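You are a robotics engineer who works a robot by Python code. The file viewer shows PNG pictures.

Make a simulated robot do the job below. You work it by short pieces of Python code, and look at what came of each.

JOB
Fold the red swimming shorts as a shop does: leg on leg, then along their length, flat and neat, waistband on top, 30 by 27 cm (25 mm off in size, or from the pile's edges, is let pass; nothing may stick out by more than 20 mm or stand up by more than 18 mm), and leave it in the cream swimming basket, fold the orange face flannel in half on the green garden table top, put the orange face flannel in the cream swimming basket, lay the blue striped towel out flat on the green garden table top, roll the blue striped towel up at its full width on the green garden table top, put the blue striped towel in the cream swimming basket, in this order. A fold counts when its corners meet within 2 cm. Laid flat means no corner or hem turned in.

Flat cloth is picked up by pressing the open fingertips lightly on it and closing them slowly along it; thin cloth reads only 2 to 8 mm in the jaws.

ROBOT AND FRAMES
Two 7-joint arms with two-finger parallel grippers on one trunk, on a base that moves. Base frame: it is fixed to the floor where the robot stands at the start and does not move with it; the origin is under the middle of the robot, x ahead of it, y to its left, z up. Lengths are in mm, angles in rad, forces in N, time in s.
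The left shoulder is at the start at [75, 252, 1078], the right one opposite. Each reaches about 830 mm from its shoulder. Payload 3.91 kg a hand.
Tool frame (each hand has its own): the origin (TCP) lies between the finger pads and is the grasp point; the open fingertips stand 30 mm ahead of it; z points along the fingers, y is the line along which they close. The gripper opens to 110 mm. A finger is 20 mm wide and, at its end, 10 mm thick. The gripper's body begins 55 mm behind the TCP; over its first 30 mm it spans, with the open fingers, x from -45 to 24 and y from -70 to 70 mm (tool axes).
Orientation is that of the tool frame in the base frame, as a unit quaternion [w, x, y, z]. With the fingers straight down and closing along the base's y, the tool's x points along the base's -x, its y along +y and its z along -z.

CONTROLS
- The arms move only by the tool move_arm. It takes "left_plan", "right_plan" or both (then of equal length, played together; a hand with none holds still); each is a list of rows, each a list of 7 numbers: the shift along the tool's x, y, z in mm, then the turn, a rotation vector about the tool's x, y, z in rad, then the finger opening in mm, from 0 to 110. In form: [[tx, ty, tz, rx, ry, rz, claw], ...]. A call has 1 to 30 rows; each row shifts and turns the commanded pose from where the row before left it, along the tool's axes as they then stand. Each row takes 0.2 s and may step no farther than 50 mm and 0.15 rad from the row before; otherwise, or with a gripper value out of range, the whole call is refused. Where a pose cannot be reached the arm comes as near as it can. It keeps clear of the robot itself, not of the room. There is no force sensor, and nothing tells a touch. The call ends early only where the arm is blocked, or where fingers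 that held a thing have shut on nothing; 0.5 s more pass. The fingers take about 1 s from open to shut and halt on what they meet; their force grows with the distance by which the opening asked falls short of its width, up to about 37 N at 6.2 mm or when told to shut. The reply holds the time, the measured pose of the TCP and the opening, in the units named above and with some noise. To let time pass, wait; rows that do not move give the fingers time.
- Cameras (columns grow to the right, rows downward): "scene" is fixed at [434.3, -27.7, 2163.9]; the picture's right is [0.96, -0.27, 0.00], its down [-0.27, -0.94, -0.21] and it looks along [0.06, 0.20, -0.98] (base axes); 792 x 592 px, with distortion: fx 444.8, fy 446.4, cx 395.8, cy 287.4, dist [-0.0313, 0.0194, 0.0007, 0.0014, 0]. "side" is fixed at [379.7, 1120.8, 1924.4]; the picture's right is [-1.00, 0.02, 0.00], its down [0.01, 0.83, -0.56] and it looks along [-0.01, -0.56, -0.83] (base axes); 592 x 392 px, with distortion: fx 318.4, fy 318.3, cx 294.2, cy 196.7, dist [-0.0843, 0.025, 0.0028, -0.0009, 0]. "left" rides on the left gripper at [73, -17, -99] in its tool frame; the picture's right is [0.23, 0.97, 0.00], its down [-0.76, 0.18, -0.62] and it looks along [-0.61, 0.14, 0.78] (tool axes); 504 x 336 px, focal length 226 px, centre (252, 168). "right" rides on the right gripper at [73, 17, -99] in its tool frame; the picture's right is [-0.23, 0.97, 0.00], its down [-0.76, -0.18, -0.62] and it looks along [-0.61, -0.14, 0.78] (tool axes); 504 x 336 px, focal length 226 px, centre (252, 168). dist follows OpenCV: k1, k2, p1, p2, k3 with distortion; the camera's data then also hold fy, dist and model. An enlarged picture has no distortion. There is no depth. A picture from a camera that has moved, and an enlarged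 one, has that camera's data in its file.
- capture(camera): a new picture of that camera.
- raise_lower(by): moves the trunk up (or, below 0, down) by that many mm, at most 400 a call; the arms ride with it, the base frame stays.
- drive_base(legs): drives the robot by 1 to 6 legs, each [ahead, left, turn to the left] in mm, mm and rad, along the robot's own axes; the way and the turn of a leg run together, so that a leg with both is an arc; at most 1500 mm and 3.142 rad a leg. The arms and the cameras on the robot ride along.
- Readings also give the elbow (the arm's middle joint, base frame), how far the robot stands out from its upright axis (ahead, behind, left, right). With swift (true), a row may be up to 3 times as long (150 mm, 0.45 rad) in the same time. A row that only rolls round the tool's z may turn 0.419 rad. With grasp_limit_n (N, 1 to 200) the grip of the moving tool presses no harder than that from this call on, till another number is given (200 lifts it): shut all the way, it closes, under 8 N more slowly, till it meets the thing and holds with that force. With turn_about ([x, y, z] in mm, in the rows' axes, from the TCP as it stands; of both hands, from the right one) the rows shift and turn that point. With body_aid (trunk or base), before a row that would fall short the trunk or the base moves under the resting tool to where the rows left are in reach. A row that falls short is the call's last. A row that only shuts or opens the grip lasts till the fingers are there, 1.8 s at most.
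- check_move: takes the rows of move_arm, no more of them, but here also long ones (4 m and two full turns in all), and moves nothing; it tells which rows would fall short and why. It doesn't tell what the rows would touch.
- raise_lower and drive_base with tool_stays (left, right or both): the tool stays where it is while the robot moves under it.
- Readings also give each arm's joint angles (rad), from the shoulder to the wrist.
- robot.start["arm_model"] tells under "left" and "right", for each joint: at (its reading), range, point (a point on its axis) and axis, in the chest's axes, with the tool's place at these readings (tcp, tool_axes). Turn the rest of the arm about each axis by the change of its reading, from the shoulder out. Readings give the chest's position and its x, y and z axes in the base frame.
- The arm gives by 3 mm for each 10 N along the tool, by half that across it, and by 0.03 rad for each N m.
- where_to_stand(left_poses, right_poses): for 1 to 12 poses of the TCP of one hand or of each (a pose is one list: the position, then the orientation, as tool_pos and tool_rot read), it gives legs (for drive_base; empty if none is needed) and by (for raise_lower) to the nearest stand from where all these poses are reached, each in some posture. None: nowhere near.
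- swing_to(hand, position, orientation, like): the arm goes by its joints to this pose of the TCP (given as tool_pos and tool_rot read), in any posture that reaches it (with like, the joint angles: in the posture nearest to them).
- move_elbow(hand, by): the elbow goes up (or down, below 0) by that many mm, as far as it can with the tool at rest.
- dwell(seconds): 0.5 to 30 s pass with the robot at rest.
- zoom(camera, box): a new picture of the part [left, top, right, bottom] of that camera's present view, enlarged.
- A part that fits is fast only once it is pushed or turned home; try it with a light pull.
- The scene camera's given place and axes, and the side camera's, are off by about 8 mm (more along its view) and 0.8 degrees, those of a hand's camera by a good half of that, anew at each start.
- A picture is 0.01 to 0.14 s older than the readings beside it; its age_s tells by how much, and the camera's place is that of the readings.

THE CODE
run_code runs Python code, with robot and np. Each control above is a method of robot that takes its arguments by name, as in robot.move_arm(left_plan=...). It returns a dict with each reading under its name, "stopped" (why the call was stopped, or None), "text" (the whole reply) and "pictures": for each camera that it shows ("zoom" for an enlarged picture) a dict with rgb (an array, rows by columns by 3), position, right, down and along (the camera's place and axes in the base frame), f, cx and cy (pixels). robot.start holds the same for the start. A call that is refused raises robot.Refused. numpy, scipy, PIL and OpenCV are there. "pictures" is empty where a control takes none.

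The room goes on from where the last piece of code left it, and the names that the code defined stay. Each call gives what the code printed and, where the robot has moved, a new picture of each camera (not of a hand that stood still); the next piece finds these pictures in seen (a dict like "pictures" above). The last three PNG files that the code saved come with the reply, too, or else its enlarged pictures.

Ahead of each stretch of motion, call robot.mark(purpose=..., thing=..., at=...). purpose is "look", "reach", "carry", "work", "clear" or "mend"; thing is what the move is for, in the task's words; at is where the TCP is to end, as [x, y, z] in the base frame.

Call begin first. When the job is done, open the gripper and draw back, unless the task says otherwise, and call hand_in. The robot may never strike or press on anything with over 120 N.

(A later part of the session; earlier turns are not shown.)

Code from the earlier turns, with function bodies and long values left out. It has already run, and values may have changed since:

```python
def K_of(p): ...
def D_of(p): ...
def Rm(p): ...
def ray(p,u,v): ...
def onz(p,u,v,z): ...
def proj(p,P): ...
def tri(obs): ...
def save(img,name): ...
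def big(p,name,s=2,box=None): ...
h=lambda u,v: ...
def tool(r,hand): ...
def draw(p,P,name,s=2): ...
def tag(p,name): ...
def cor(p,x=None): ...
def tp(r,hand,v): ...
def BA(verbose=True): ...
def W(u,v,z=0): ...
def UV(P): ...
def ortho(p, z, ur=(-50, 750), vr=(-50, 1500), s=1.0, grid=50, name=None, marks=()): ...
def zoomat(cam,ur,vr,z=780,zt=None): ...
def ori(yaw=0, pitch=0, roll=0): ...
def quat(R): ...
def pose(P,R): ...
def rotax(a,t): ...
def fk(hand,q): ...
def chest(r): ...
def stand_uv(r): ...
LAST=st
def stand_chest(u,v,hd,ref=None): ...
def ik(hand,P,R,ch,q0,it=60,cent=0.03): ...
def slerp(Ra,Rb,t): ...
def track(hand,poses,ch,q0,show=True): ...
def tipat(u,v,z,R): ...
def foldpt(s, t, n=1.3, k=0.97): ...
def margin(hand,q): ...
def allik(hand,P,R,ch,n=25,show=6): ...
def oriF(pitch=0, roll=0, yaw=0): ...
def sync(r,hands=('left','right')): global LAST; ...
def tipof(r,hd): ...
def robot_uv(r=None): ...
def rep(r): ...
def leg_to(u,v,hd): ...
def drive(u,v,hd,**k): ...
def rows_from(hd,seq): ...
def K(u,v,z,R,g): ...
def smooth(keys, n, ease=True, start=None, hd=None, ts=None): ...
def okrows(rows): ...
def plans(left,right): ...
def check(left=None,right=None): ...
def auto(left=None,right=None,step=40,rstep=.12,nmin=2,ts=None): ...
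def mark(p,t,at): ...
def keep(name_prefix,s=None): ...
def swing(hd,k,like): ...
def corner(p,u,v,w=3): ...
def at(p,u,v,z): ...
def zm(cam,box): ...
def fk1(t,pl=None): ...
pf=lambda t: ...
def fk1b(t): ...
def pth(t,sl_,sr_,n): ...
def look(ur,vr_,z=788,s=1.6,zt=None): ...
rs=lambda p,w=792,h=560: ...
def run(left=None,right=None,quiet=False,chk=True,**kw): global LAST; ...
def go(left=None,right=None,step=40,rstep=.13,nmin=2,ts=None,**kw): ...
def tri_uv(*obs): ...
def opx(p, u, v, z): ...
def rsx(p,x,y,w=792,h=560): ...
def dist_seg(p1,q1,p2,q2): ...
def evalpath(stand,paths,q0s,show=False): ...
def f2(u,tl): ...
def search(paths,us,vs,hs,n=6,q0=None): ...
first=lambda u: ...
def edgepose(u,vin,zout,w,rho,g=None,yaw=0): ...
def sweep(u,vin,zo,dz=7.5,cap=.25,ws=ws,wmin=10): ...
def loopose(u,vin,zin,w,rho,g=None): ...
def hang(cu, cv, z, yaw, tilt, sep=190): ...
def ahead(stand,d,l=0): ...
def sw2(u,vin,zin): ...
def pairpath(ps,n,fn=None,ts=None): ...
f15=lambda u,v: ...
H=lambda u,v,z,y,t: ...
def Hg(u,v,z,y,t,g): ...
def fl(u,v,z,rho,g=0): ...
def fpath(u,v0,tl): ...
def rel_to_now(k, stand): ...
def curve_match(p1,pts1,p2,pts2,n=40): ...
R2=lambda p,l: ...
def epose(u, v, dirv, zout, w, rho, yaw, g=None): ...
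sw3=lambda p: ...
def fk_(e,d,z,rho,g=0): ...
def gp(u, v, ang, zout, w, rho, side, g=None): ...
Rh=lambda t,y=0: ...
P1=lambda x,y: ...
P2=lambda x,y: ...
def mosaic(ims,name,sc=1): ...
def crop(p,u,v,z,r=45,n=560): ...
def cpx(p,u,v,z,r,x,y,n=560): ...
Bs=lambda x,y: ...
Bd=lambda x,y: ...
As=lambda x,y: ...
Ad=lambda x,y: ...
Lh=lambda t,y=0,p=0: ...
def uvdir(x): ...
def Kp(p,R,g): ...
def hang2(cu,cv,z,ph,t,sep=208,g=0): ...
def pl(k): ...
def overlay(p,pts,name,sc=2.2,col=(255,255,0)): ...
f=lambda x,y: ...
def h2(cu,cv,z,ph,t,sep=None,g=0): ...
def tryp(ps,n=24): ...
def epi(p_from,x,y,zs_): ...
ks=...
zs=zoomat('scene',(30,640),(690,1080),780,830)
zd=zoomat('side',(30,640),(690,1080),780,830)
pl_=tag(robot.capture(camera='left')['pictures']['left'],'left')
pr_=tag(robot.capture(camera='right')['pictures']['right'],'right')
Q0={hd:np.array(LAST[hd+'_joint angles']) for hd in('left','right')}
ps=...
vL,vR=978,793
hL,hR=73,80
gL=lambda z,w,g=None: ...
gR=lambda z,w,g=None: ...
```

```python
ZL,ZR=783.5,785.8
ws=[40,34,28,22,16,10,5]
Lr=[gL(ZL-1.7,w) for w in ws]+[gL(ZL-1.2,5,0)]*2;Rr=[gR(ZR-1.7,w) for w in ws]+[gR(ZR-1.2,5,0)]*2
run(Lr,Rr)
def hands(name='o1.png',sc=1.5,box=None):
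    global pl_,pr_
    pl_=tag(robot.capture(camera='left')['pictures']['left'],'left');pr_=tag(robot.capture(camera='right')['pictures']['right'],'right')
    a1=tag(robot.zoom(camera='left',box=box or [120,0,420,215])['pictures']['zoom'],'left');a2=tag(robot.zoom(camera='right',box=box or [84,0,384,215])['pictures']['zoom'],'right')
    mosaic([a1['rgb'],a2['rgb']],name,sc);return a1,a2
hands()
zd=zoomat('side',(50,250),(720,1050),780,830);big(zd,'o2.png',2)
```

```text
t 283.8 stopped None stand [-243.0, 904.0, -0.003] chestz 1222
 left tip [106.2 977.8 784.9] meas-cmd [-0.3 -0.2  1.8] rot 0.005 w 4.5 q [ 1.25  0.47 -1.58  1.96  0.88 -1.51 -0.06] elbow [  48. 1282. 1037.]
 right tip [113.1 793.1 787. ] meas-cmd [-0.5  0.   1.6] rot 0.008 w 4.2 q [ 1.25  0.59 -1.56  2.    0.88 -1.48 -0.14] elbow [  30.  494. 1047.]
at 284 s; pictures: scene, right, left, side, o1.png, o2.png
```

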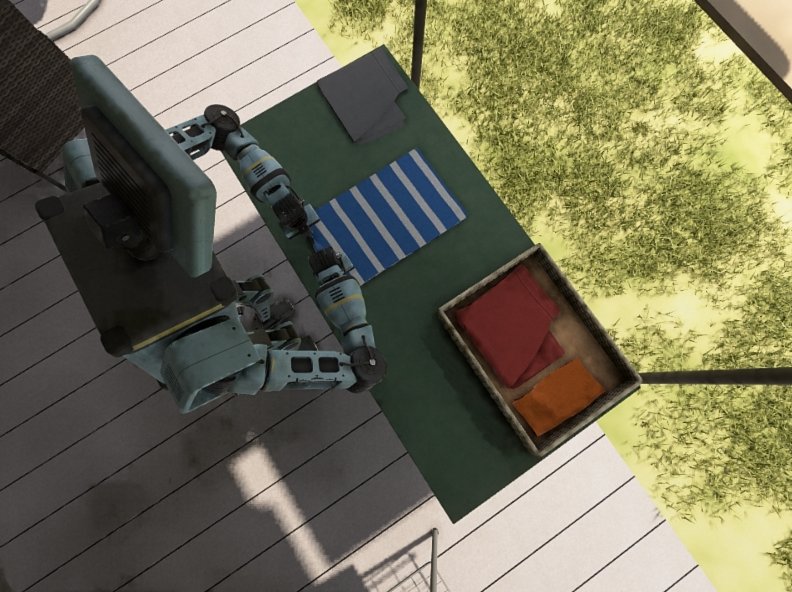

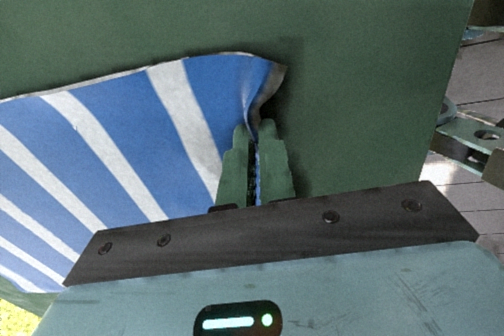

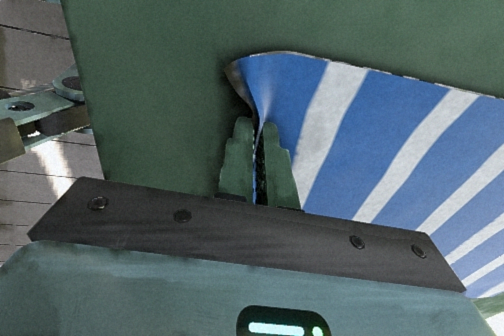

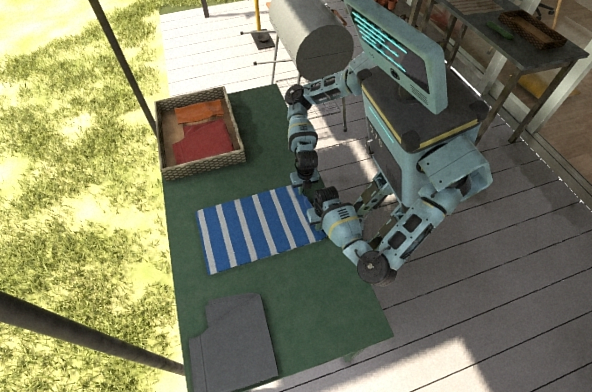

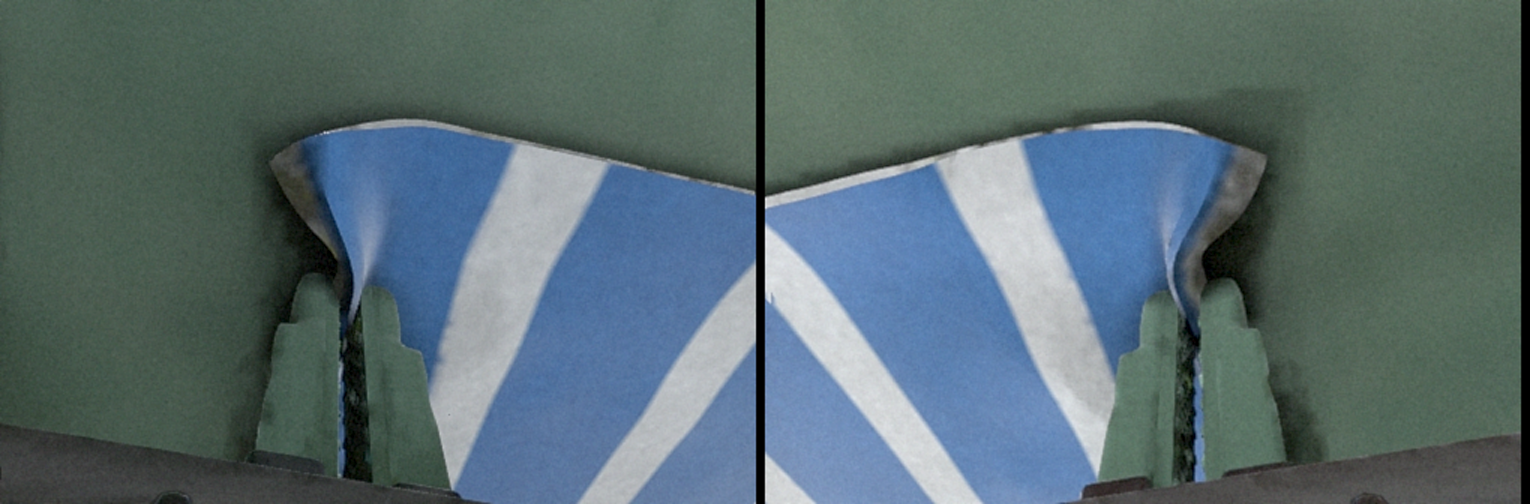

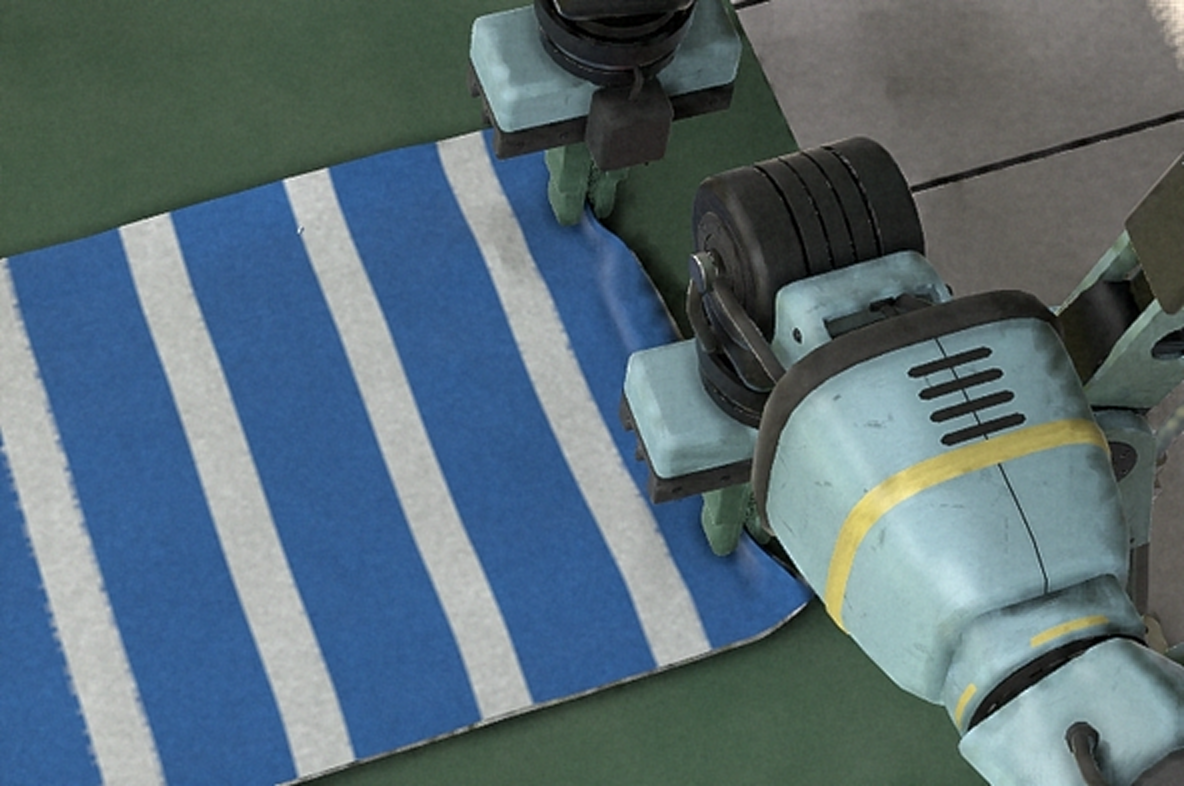

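```python
dU=6.;dZ=2.3
def pk(u,z,t,g=0,sep=185,cv=885.5,du=None):
    du=dU if du is None else du
    return K(u,cv+sep/2,z,Lh(t),g),K(u+du,cv-sep/2,z+dZ,Rh(t),g)
def pgo(ps,step=14,rstep=.12,ts=None,**kw):
    return go([p[0] for p in ps],[p[1] for p in ps],step=step,rstep=rstep,ts=ts,**kw)
mark('work','blue striped towel',W(180,885,802))
pgo([pk(114,812,-.12),pk(140,832,-.4),pk(168,822,-.6),pk(180,802,-.68)],step=16)
hands()
zd=zoomat('side',(50,280),(720,1050),780,830);big(zd,'o2.png',2)
zs=zoomat('scene',(50,280),(720,1050),780,830);big(zs,'o3.png',1.4)
```

```text
t 286.5 stopped None stand [-243.0, 904.0, -0.003] chestz 1222
 left tip [181.1 978.7 801.8] meas-cmd [ 1.1  0.8 -0.1] rot 0.003 w 3.8 q [ 1.36  0.11 -1.39  0.86  1.58 -1.83 -0.8 ] elbow [  88. 1164. 1059.]
 right tip [186.6 792.7 805. ] meas-cmd [ 0.4 -0.4  0.9] rot 0.008 w 3.8 q [ 1.38  0.2  -1.42  0.92  1.61 -1.83 -0.84] elbow [  86.  616. 1065.]
at 286 s; pictures: scene, right, left, side, o1.png, o2.png, o3.png
```

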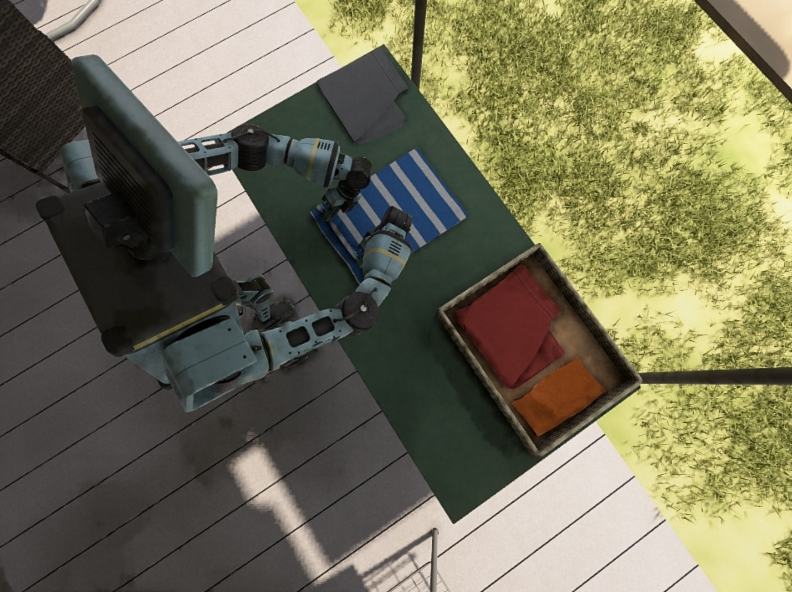

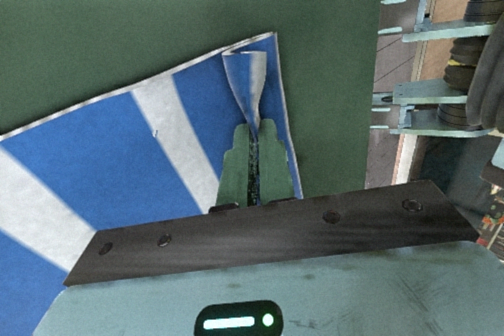

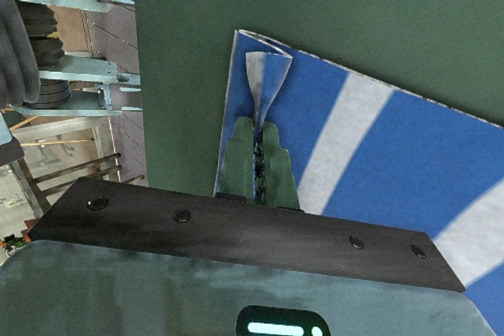

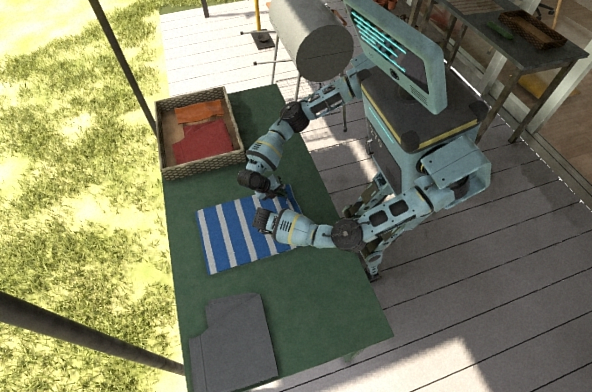

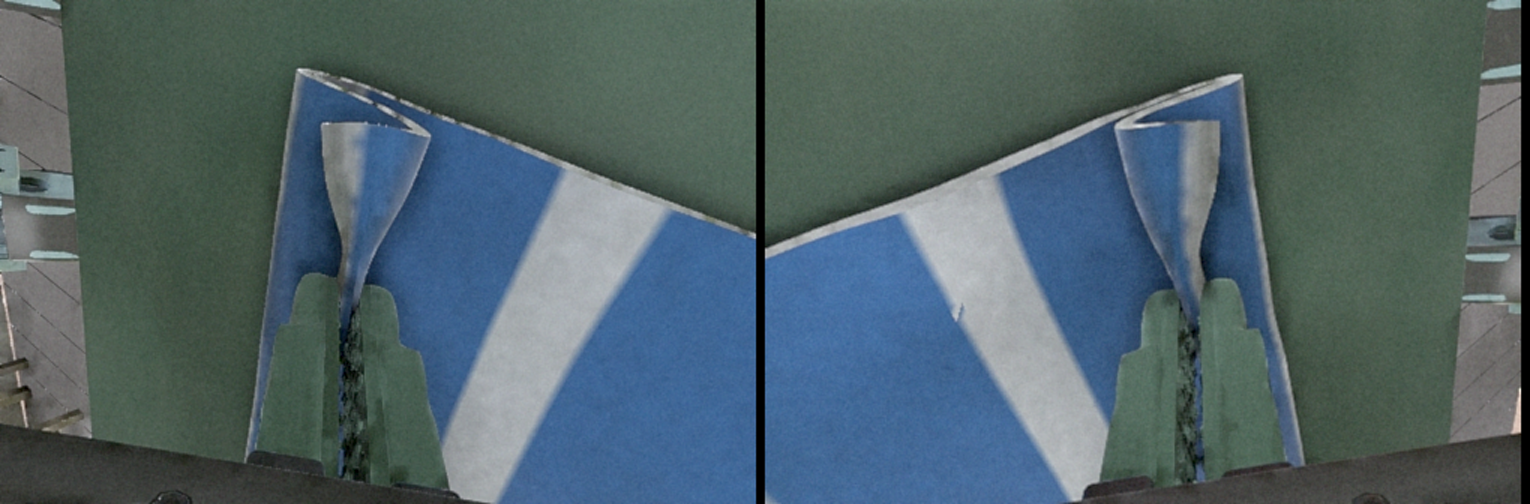

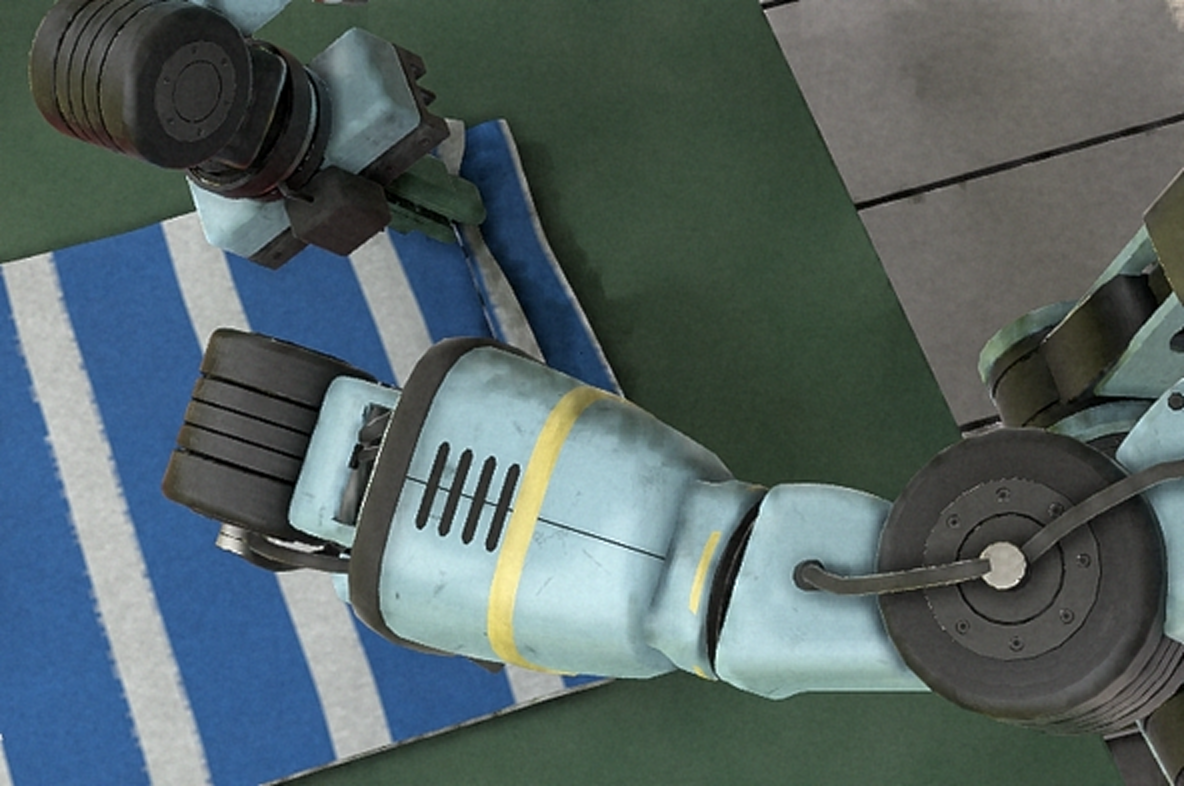

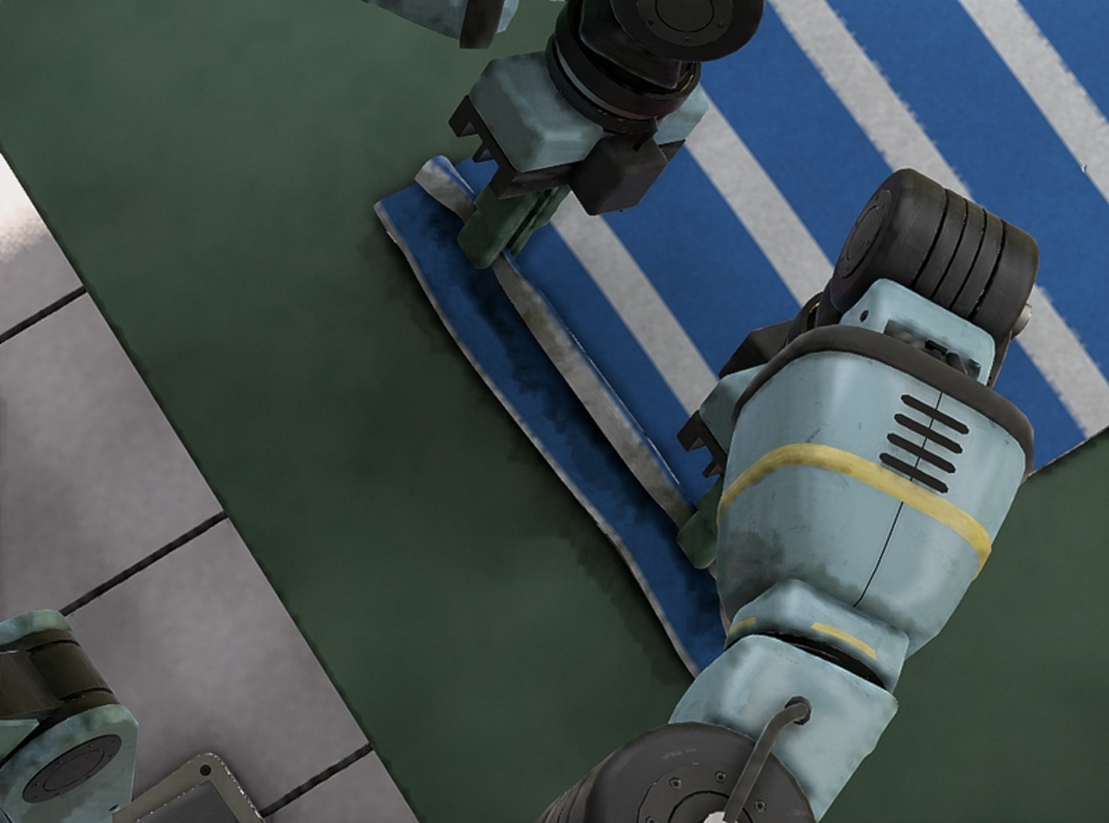

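```python
def pN(u,z,t,w,g=None,**k): return pk(u+w/2*np.cos(t),z+w/2*np.sin(t),t,w if g is None else g,**k)
def pF(u,z,t,w,g=None,**k): return pk(u-w/2*np.cos(t),z-w/2*np.sin(t),t,w if g is None else g,**k)
def prun(ps,**k): return run([p[0] for p in ps],[p[1] for p in ps],**k)
prun([pN(178,803,-.58,12),pN(177,802,-.47,20),pN(176,801,-.35,27),pN(176,799.5,-.23,33),pN(177,798,-.12,36),pN(180,797,-.03,36)])
hands()
zs=zoomat('scene',(50,280),(720,1050),780,830);big(zs,'o3.png',1.4)
```

```text
t 288.1 stopped None stand [-243.0, 904.0, -0.003] chestz 1222
 left tip [198.  978.3 797.4] meas-cmd [-0.1  0.3  1. ] rot 0.006 w 36.0 q [ 1.36  0.39 -1.5   1.6   1.12 -1.47 -0.35] elbow [  75. 1255. 1064.]
 right tip [204.5 792.7 798.8] meas-cmd [ 0.5 -0.4  0.1] rot 0.003 w 35.7 q [ 1.38  0.48 -1.5   1.62  1.16 -1.44 -0.42] elbow [  64.  526. 1073.]
at 288 s; pictures: scene, right, left, side, o1.png, o3.png
```

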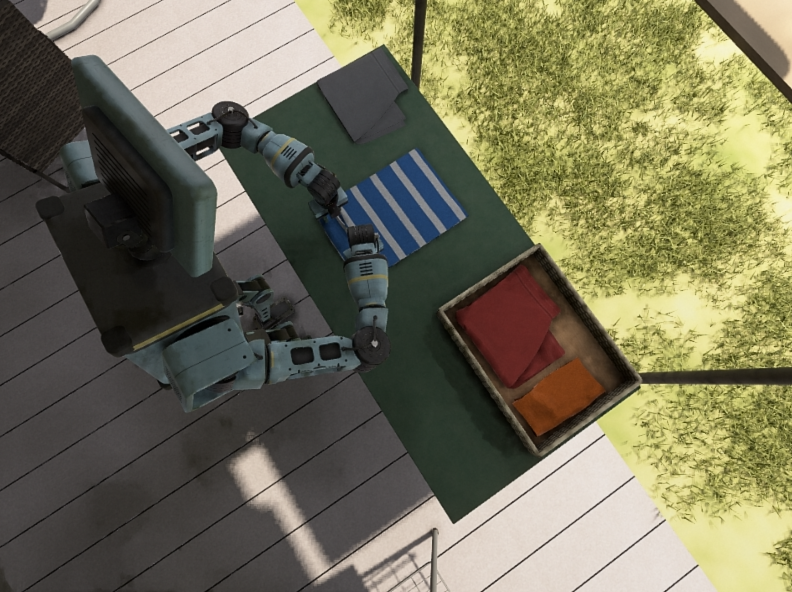

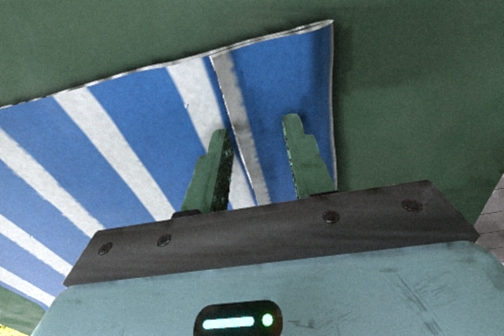

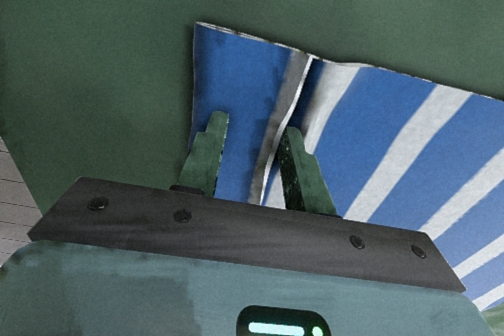

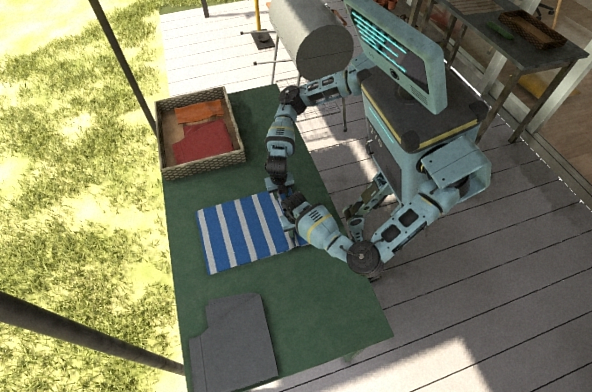

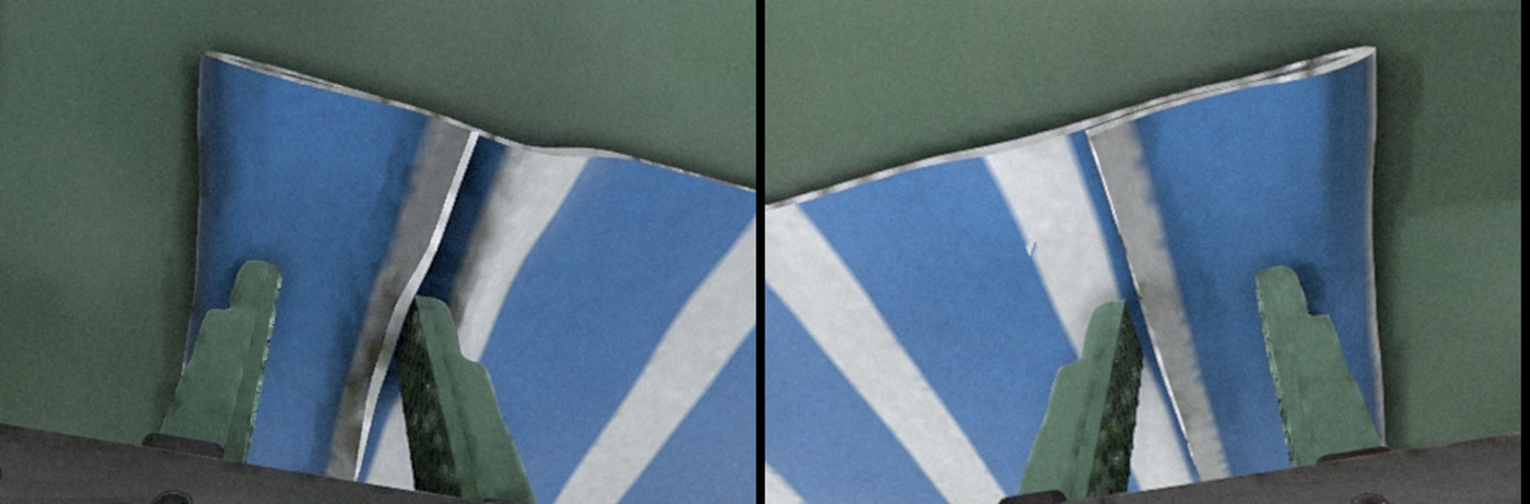

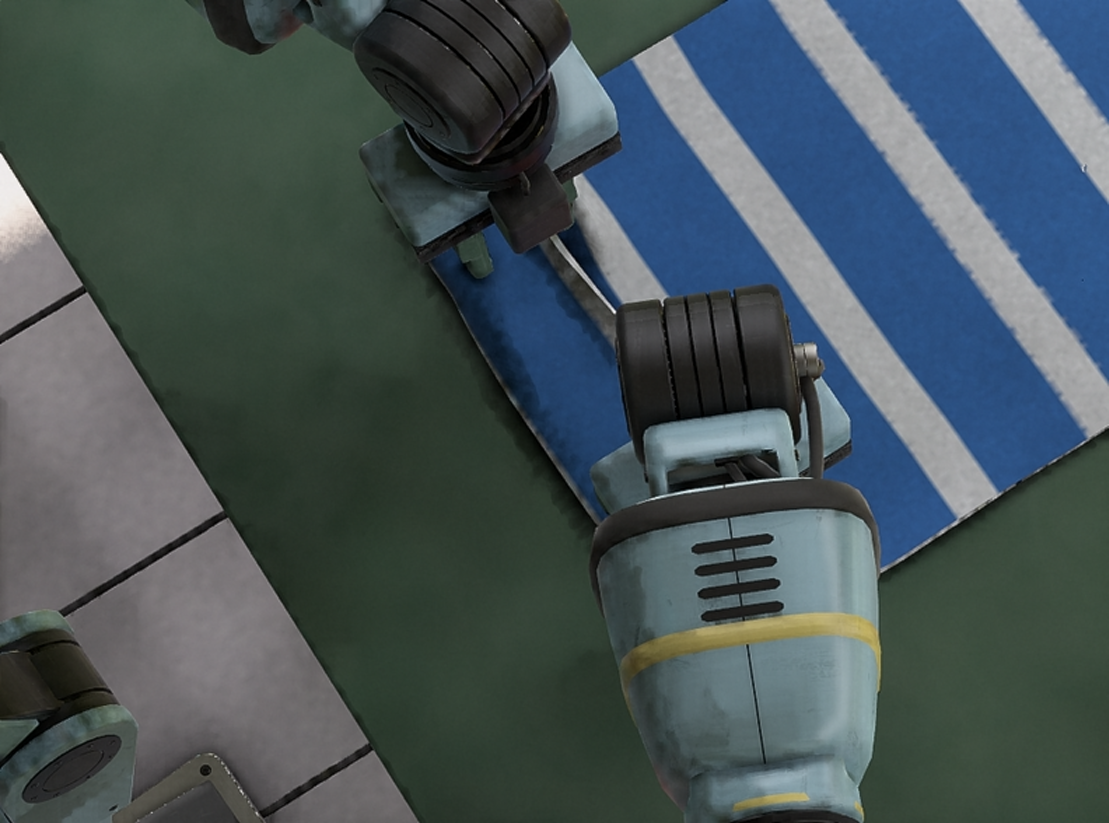

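```python
o1=ortho(pl_,791,(110,270),(900,1060),4,name='o1.png',grid=20);o2=ortho(pr_,793,(110,270),(710,870),4,name='o2.png',grid=20)
z1=tag(robot.zoom(camera='left',box=[170,0,380,110])['pictures']['zoom'],'left');z2=tag(robot.zoom(camera='right',box=[150,0,360,110])['pictures']['zoom'],'right')
mosaic([z1['rgb'],z2['rgb']],'o3.png',1.5)
```

```text
at 288 s; pictures: o1.png, o2.png, o3.png
```

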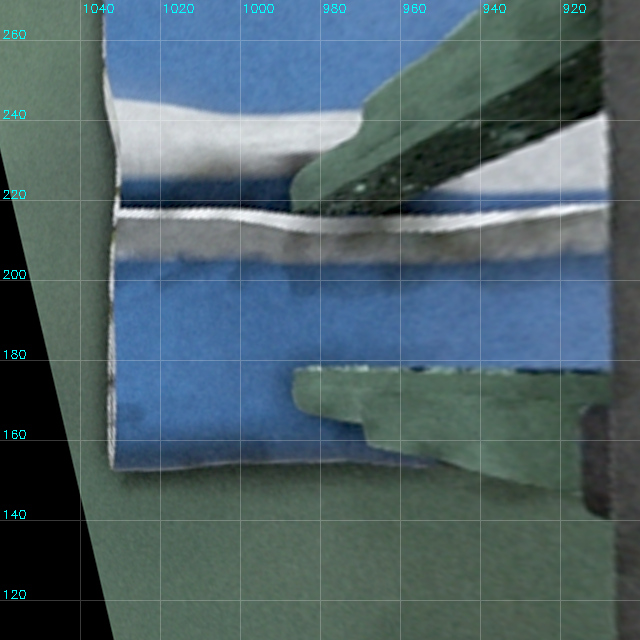

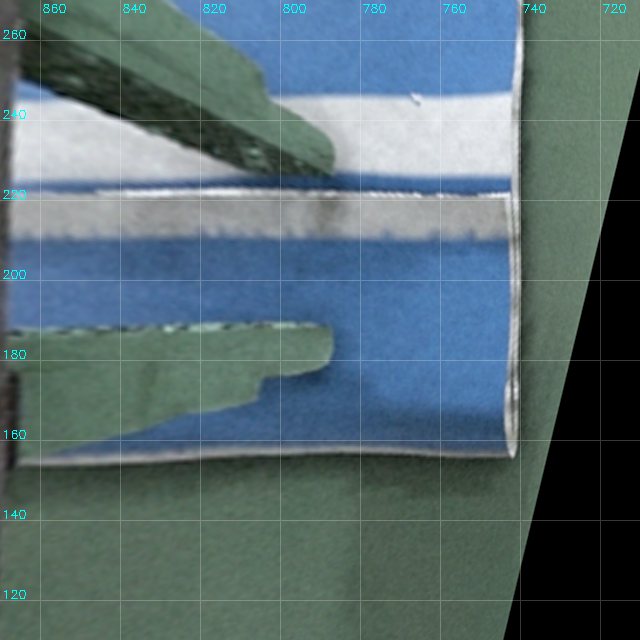

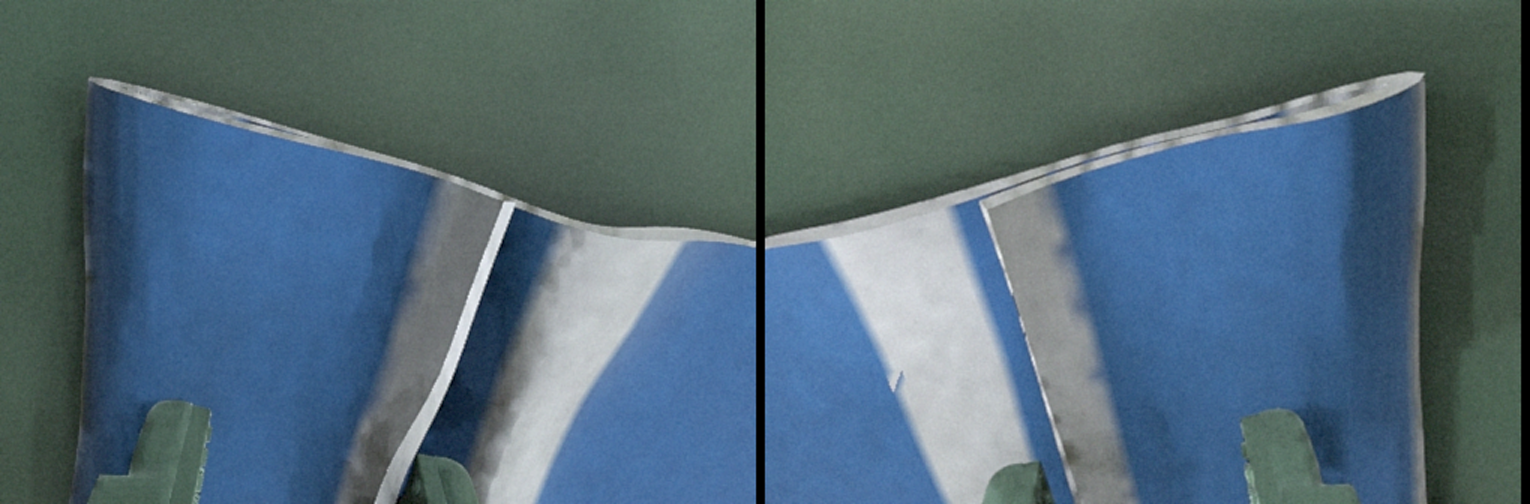

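```python
dU=5.
mark('work','blue striped towel',W(135,885,790))
prun([pF(215,804,-.02,40),pF(208,808,0,52),pF(200,806,0,66),pF(197,799,.02,78),pF(197,793,.03,84),pF(197,790.6,.03,84),pF(197,790.6,.03,84)])
prun([pF(197-x,790.6,.03+.0008*x,84-x) for x in (5,12,19,26,33,40,45)])
hands()
zs=zoomat('scene',(50,600),(720,1050),780,830);ortho(zs,788,(50,600),(700,1070),1.7,name='o3.png')
```

```text
t 289.5 stopped None stand [-243.0, 904.0, -0.003] chestz 1222
 left tip [155.7 978.5 789.8] meas-cmd [0.7 0.5 0.5] rot 0.003 w 83.6 q [ 1.33  0.44 -1.55  1.78  1.02 -1.47 -0.2 ] elbow [  64. 1272. 1055.]
 right tip [160.9 792.8 792.2] meas-cmd [ 0.8 -0.2  0.6] rot 0.003 w 84.3 q [ 1.33  0.54 -1.54  1.83  1.03 -1.44 -0.26] elbow [  48.  507. 1063.]
t 291.6 stopped None stand [-243.0, 904.0, -0.003] chestz 1223
 left tip [132.7 978.7 789.8] meas-cmd [0.3 0.7 0.5] rot 0.006 w 38.8 q [ 1.3   0.46 -1.57  1.88  0.95 -1.48 -0.11] elbow [  58. 1278. 1050.]
 right tip [138.  792.2 792.1] meas-cmd [ 0.5 -0.8  0.5] rot 0.004 w 36.8 q [ 1.32  0.57 -1.58  1.93  0.96 -1.44 -0.18] elbow [  43.  499. 1062.]
at 292 s; pictures: scene, right, left, side, o1.png, o3.png
```

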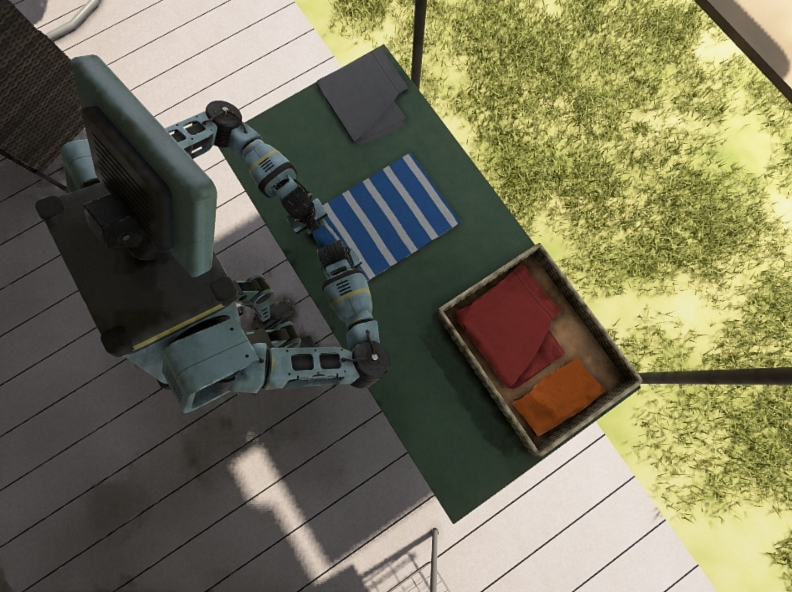

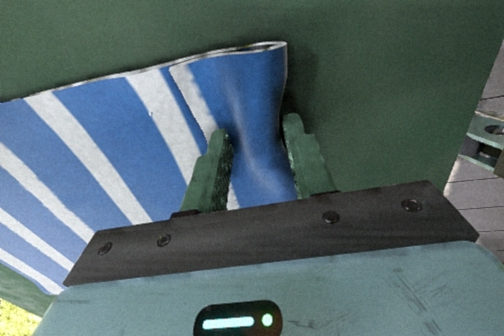

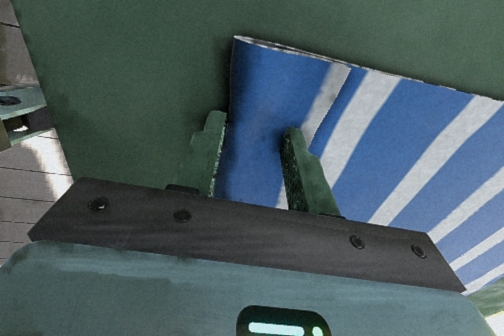

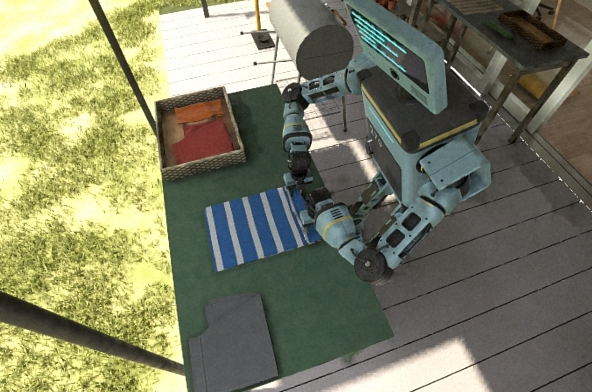

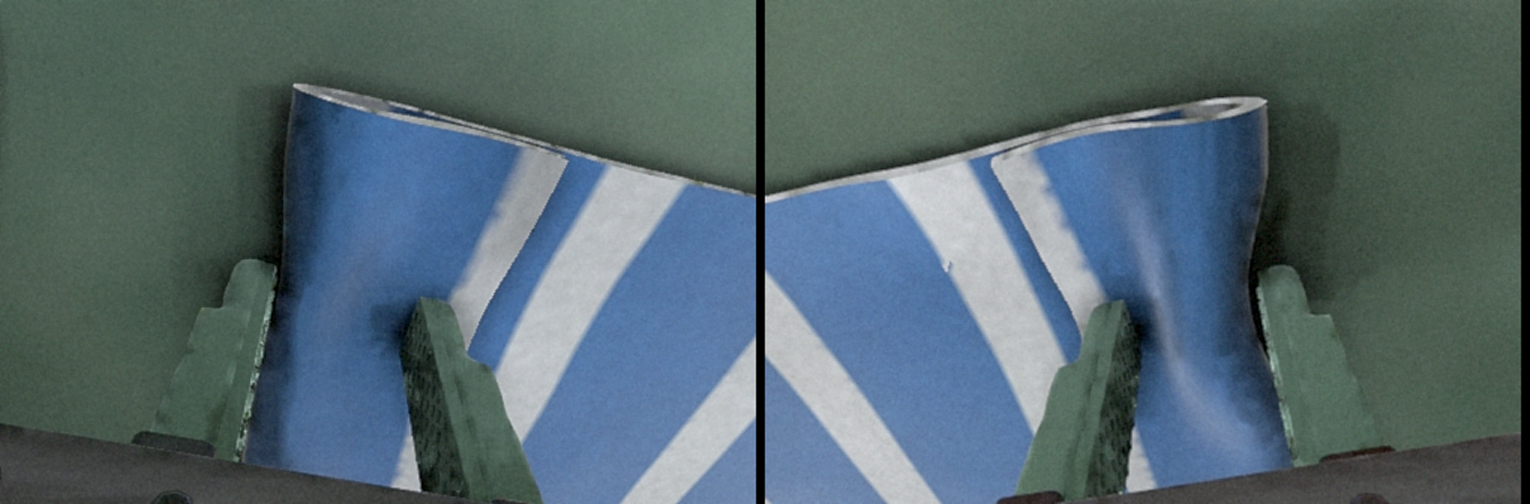

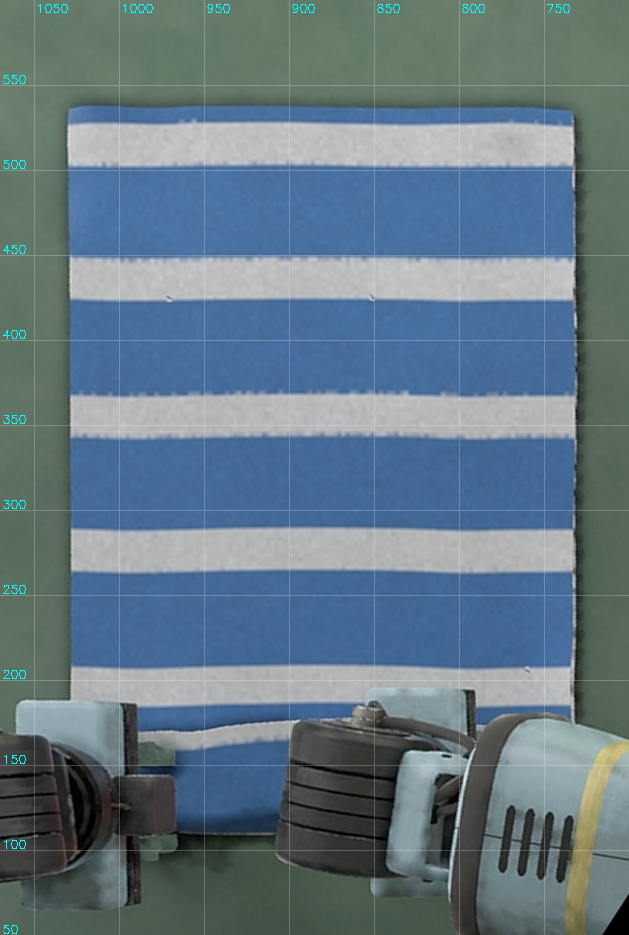

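```python
def pG(u,w,rho,zo=-1.3,g=None):
    return gp(u,885.5+92.5,0,ZL+zo,w,rho,-1,g),gp(u+dU,885.5-92.5,0,ZR+zo,w,rho,1,g)
prun([pG(152,39,.12,.5),pG(152,34,.17),pG(152,28,.2),pG(152,22,.24),pG(152,16,.28),pG(152,11,.31),pG(152,8,.32,g=0),pG(152,8,.32,-.5,g=0)])
mark('work','blue striped towel',W(178,885,803))
pgo([pk(152,806,.05),pk(163,822,-.3),pk(177,816,-.58),pk(180,804,-.68)],step=16)
hands()
zs=zoomat('scene',(50,280),(720,1050),780,830);big(zs,'o3.png',1.4)
```

```text
t 293.6 stopped None stand [-243.0, 904.0, -0.003] chestz 1223
 left tip [148.  978.4 787.1] meas-cmd [-0.3  0.4  0.6] rot 0.006 w 8.8 q [ 1.28  0.47 -1.65  1.97  0.62 -1.48  0.02] elbow [  51. 1281. 1043.]
 right tip [152.7 793.4 791.4] meas-cmd [-0.6  0.4  2.6] rot 0.005 w 10.1 q [ 1.28  0.59 -1.63  2.03  0.63 -1.43 -0.04] elbow [  33.  494. 1053.]
t 296.5 stopped None stand [-243.0, 904.0, -0.003] chestz 1223
 left tip [180.  977.3 804.6] meas-cmd [-0.  -0.7  0.6] rot 0.004 w 8.0 q [ 1.37  0.12 -1.42  0.87  1.61 -1.82 -0.79] elbow [  89. 1166. 1063.]
 right tip [184.9 792.4 807.1] meas-cmd [-0.1 -0.6  0.9] rot 0.005 w 8.0 q [ 1.38  0.2  -1.44  0.92  1.62 -1.83 -0.83] elbow [  86.  616. 1067.]
at 296 s; pictures: scene, right, left, side, o1.png, o3.png
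```

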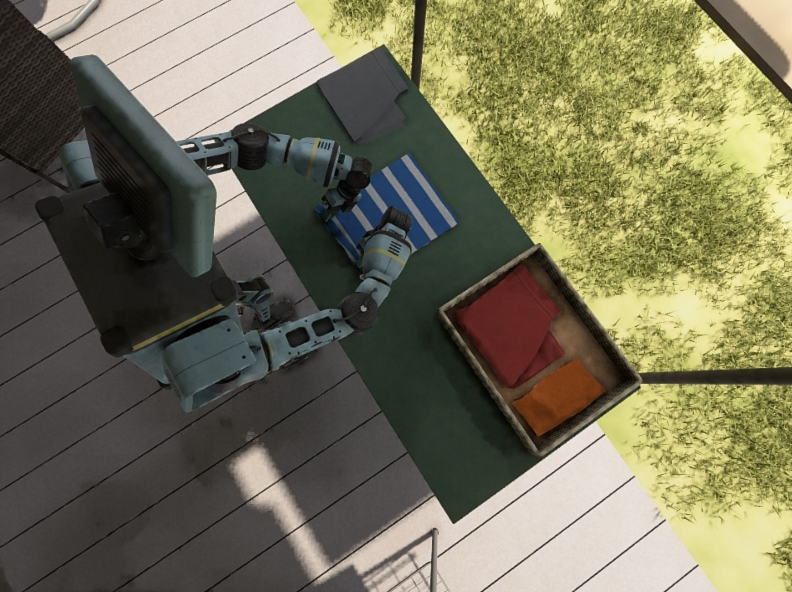

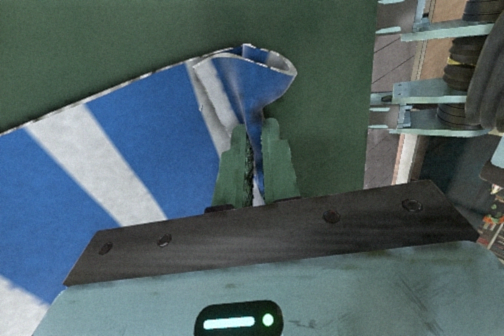

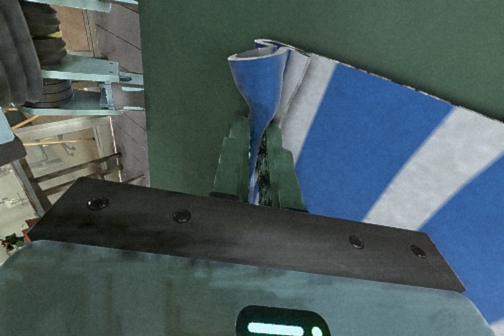

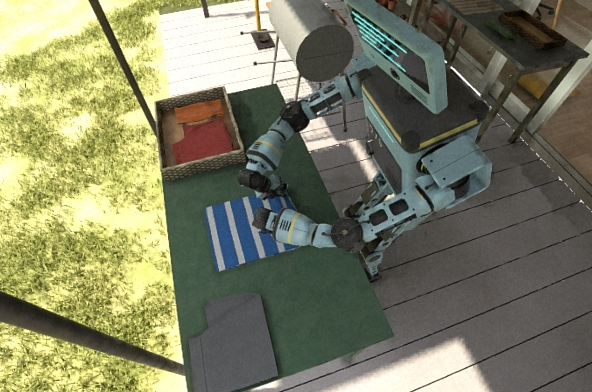

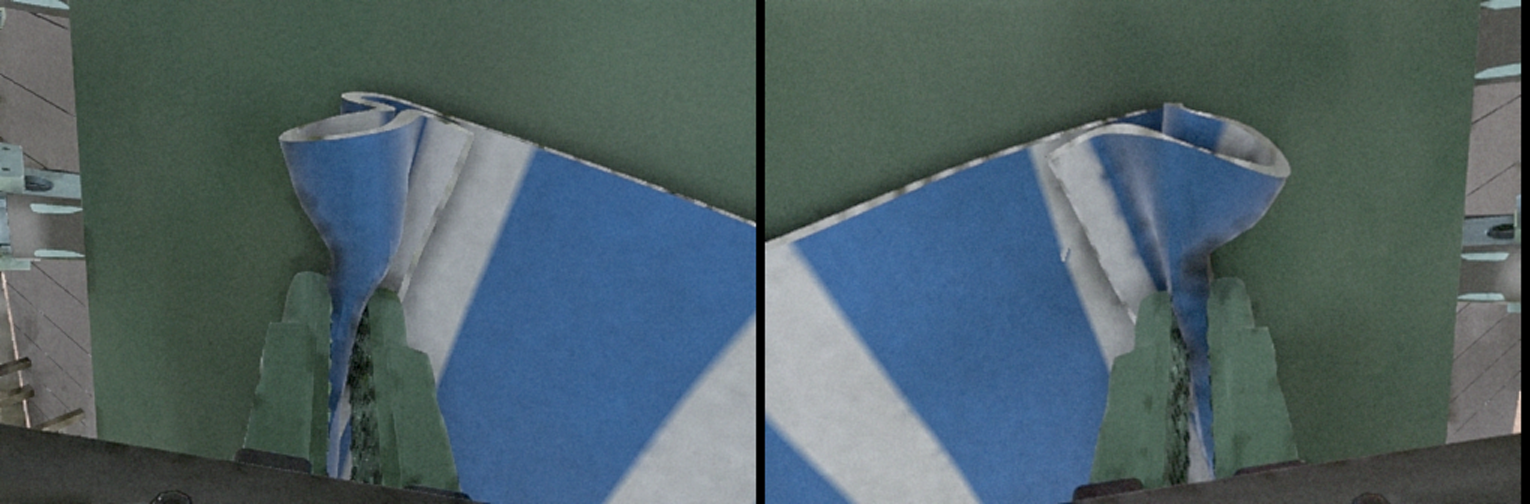

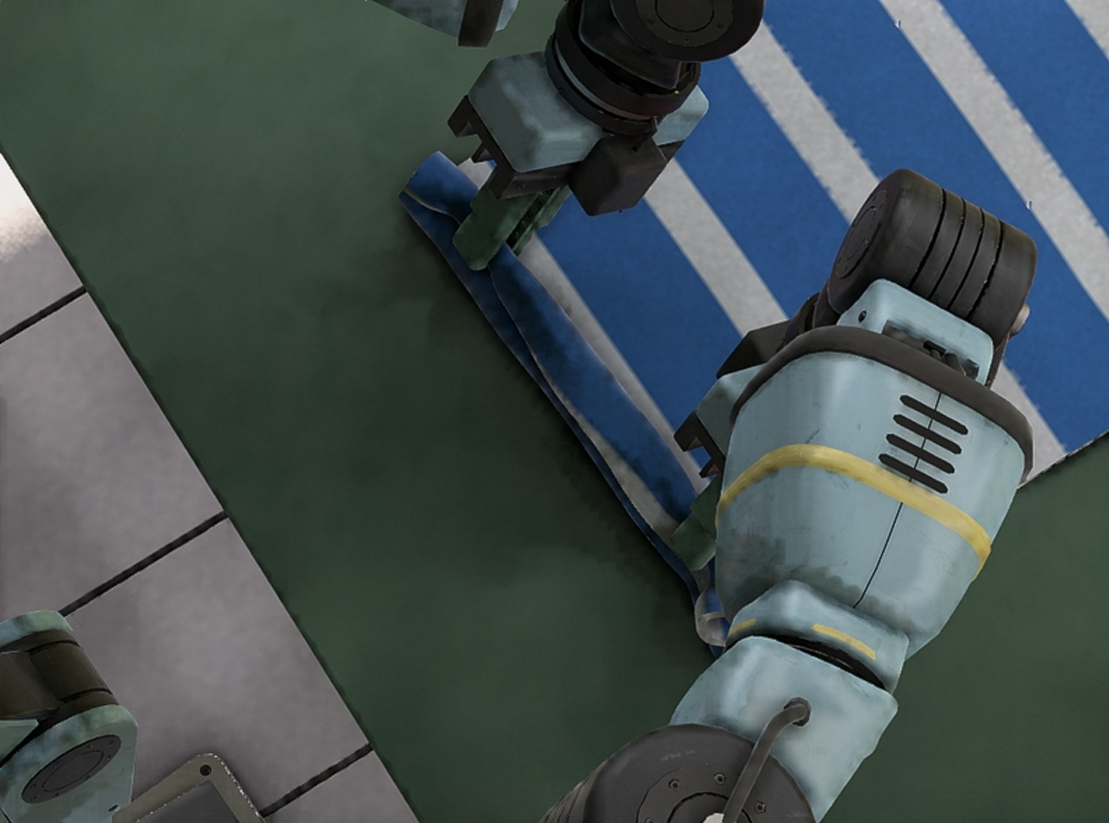

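```python
o1=ortho(pl_,792,(110,250),(920,1060),4.5,name='o1.png',grid=20);o2=ortho(pr_,794,(110,250),(710,850),4.5,name='o2.png',grid=20)
ortho(zs,790,(100,260),(720,1060),3.5,name='o3.png',grid=20)
```

```text
at 296 s; pictures: o1.png, o2.png, o3.png
```

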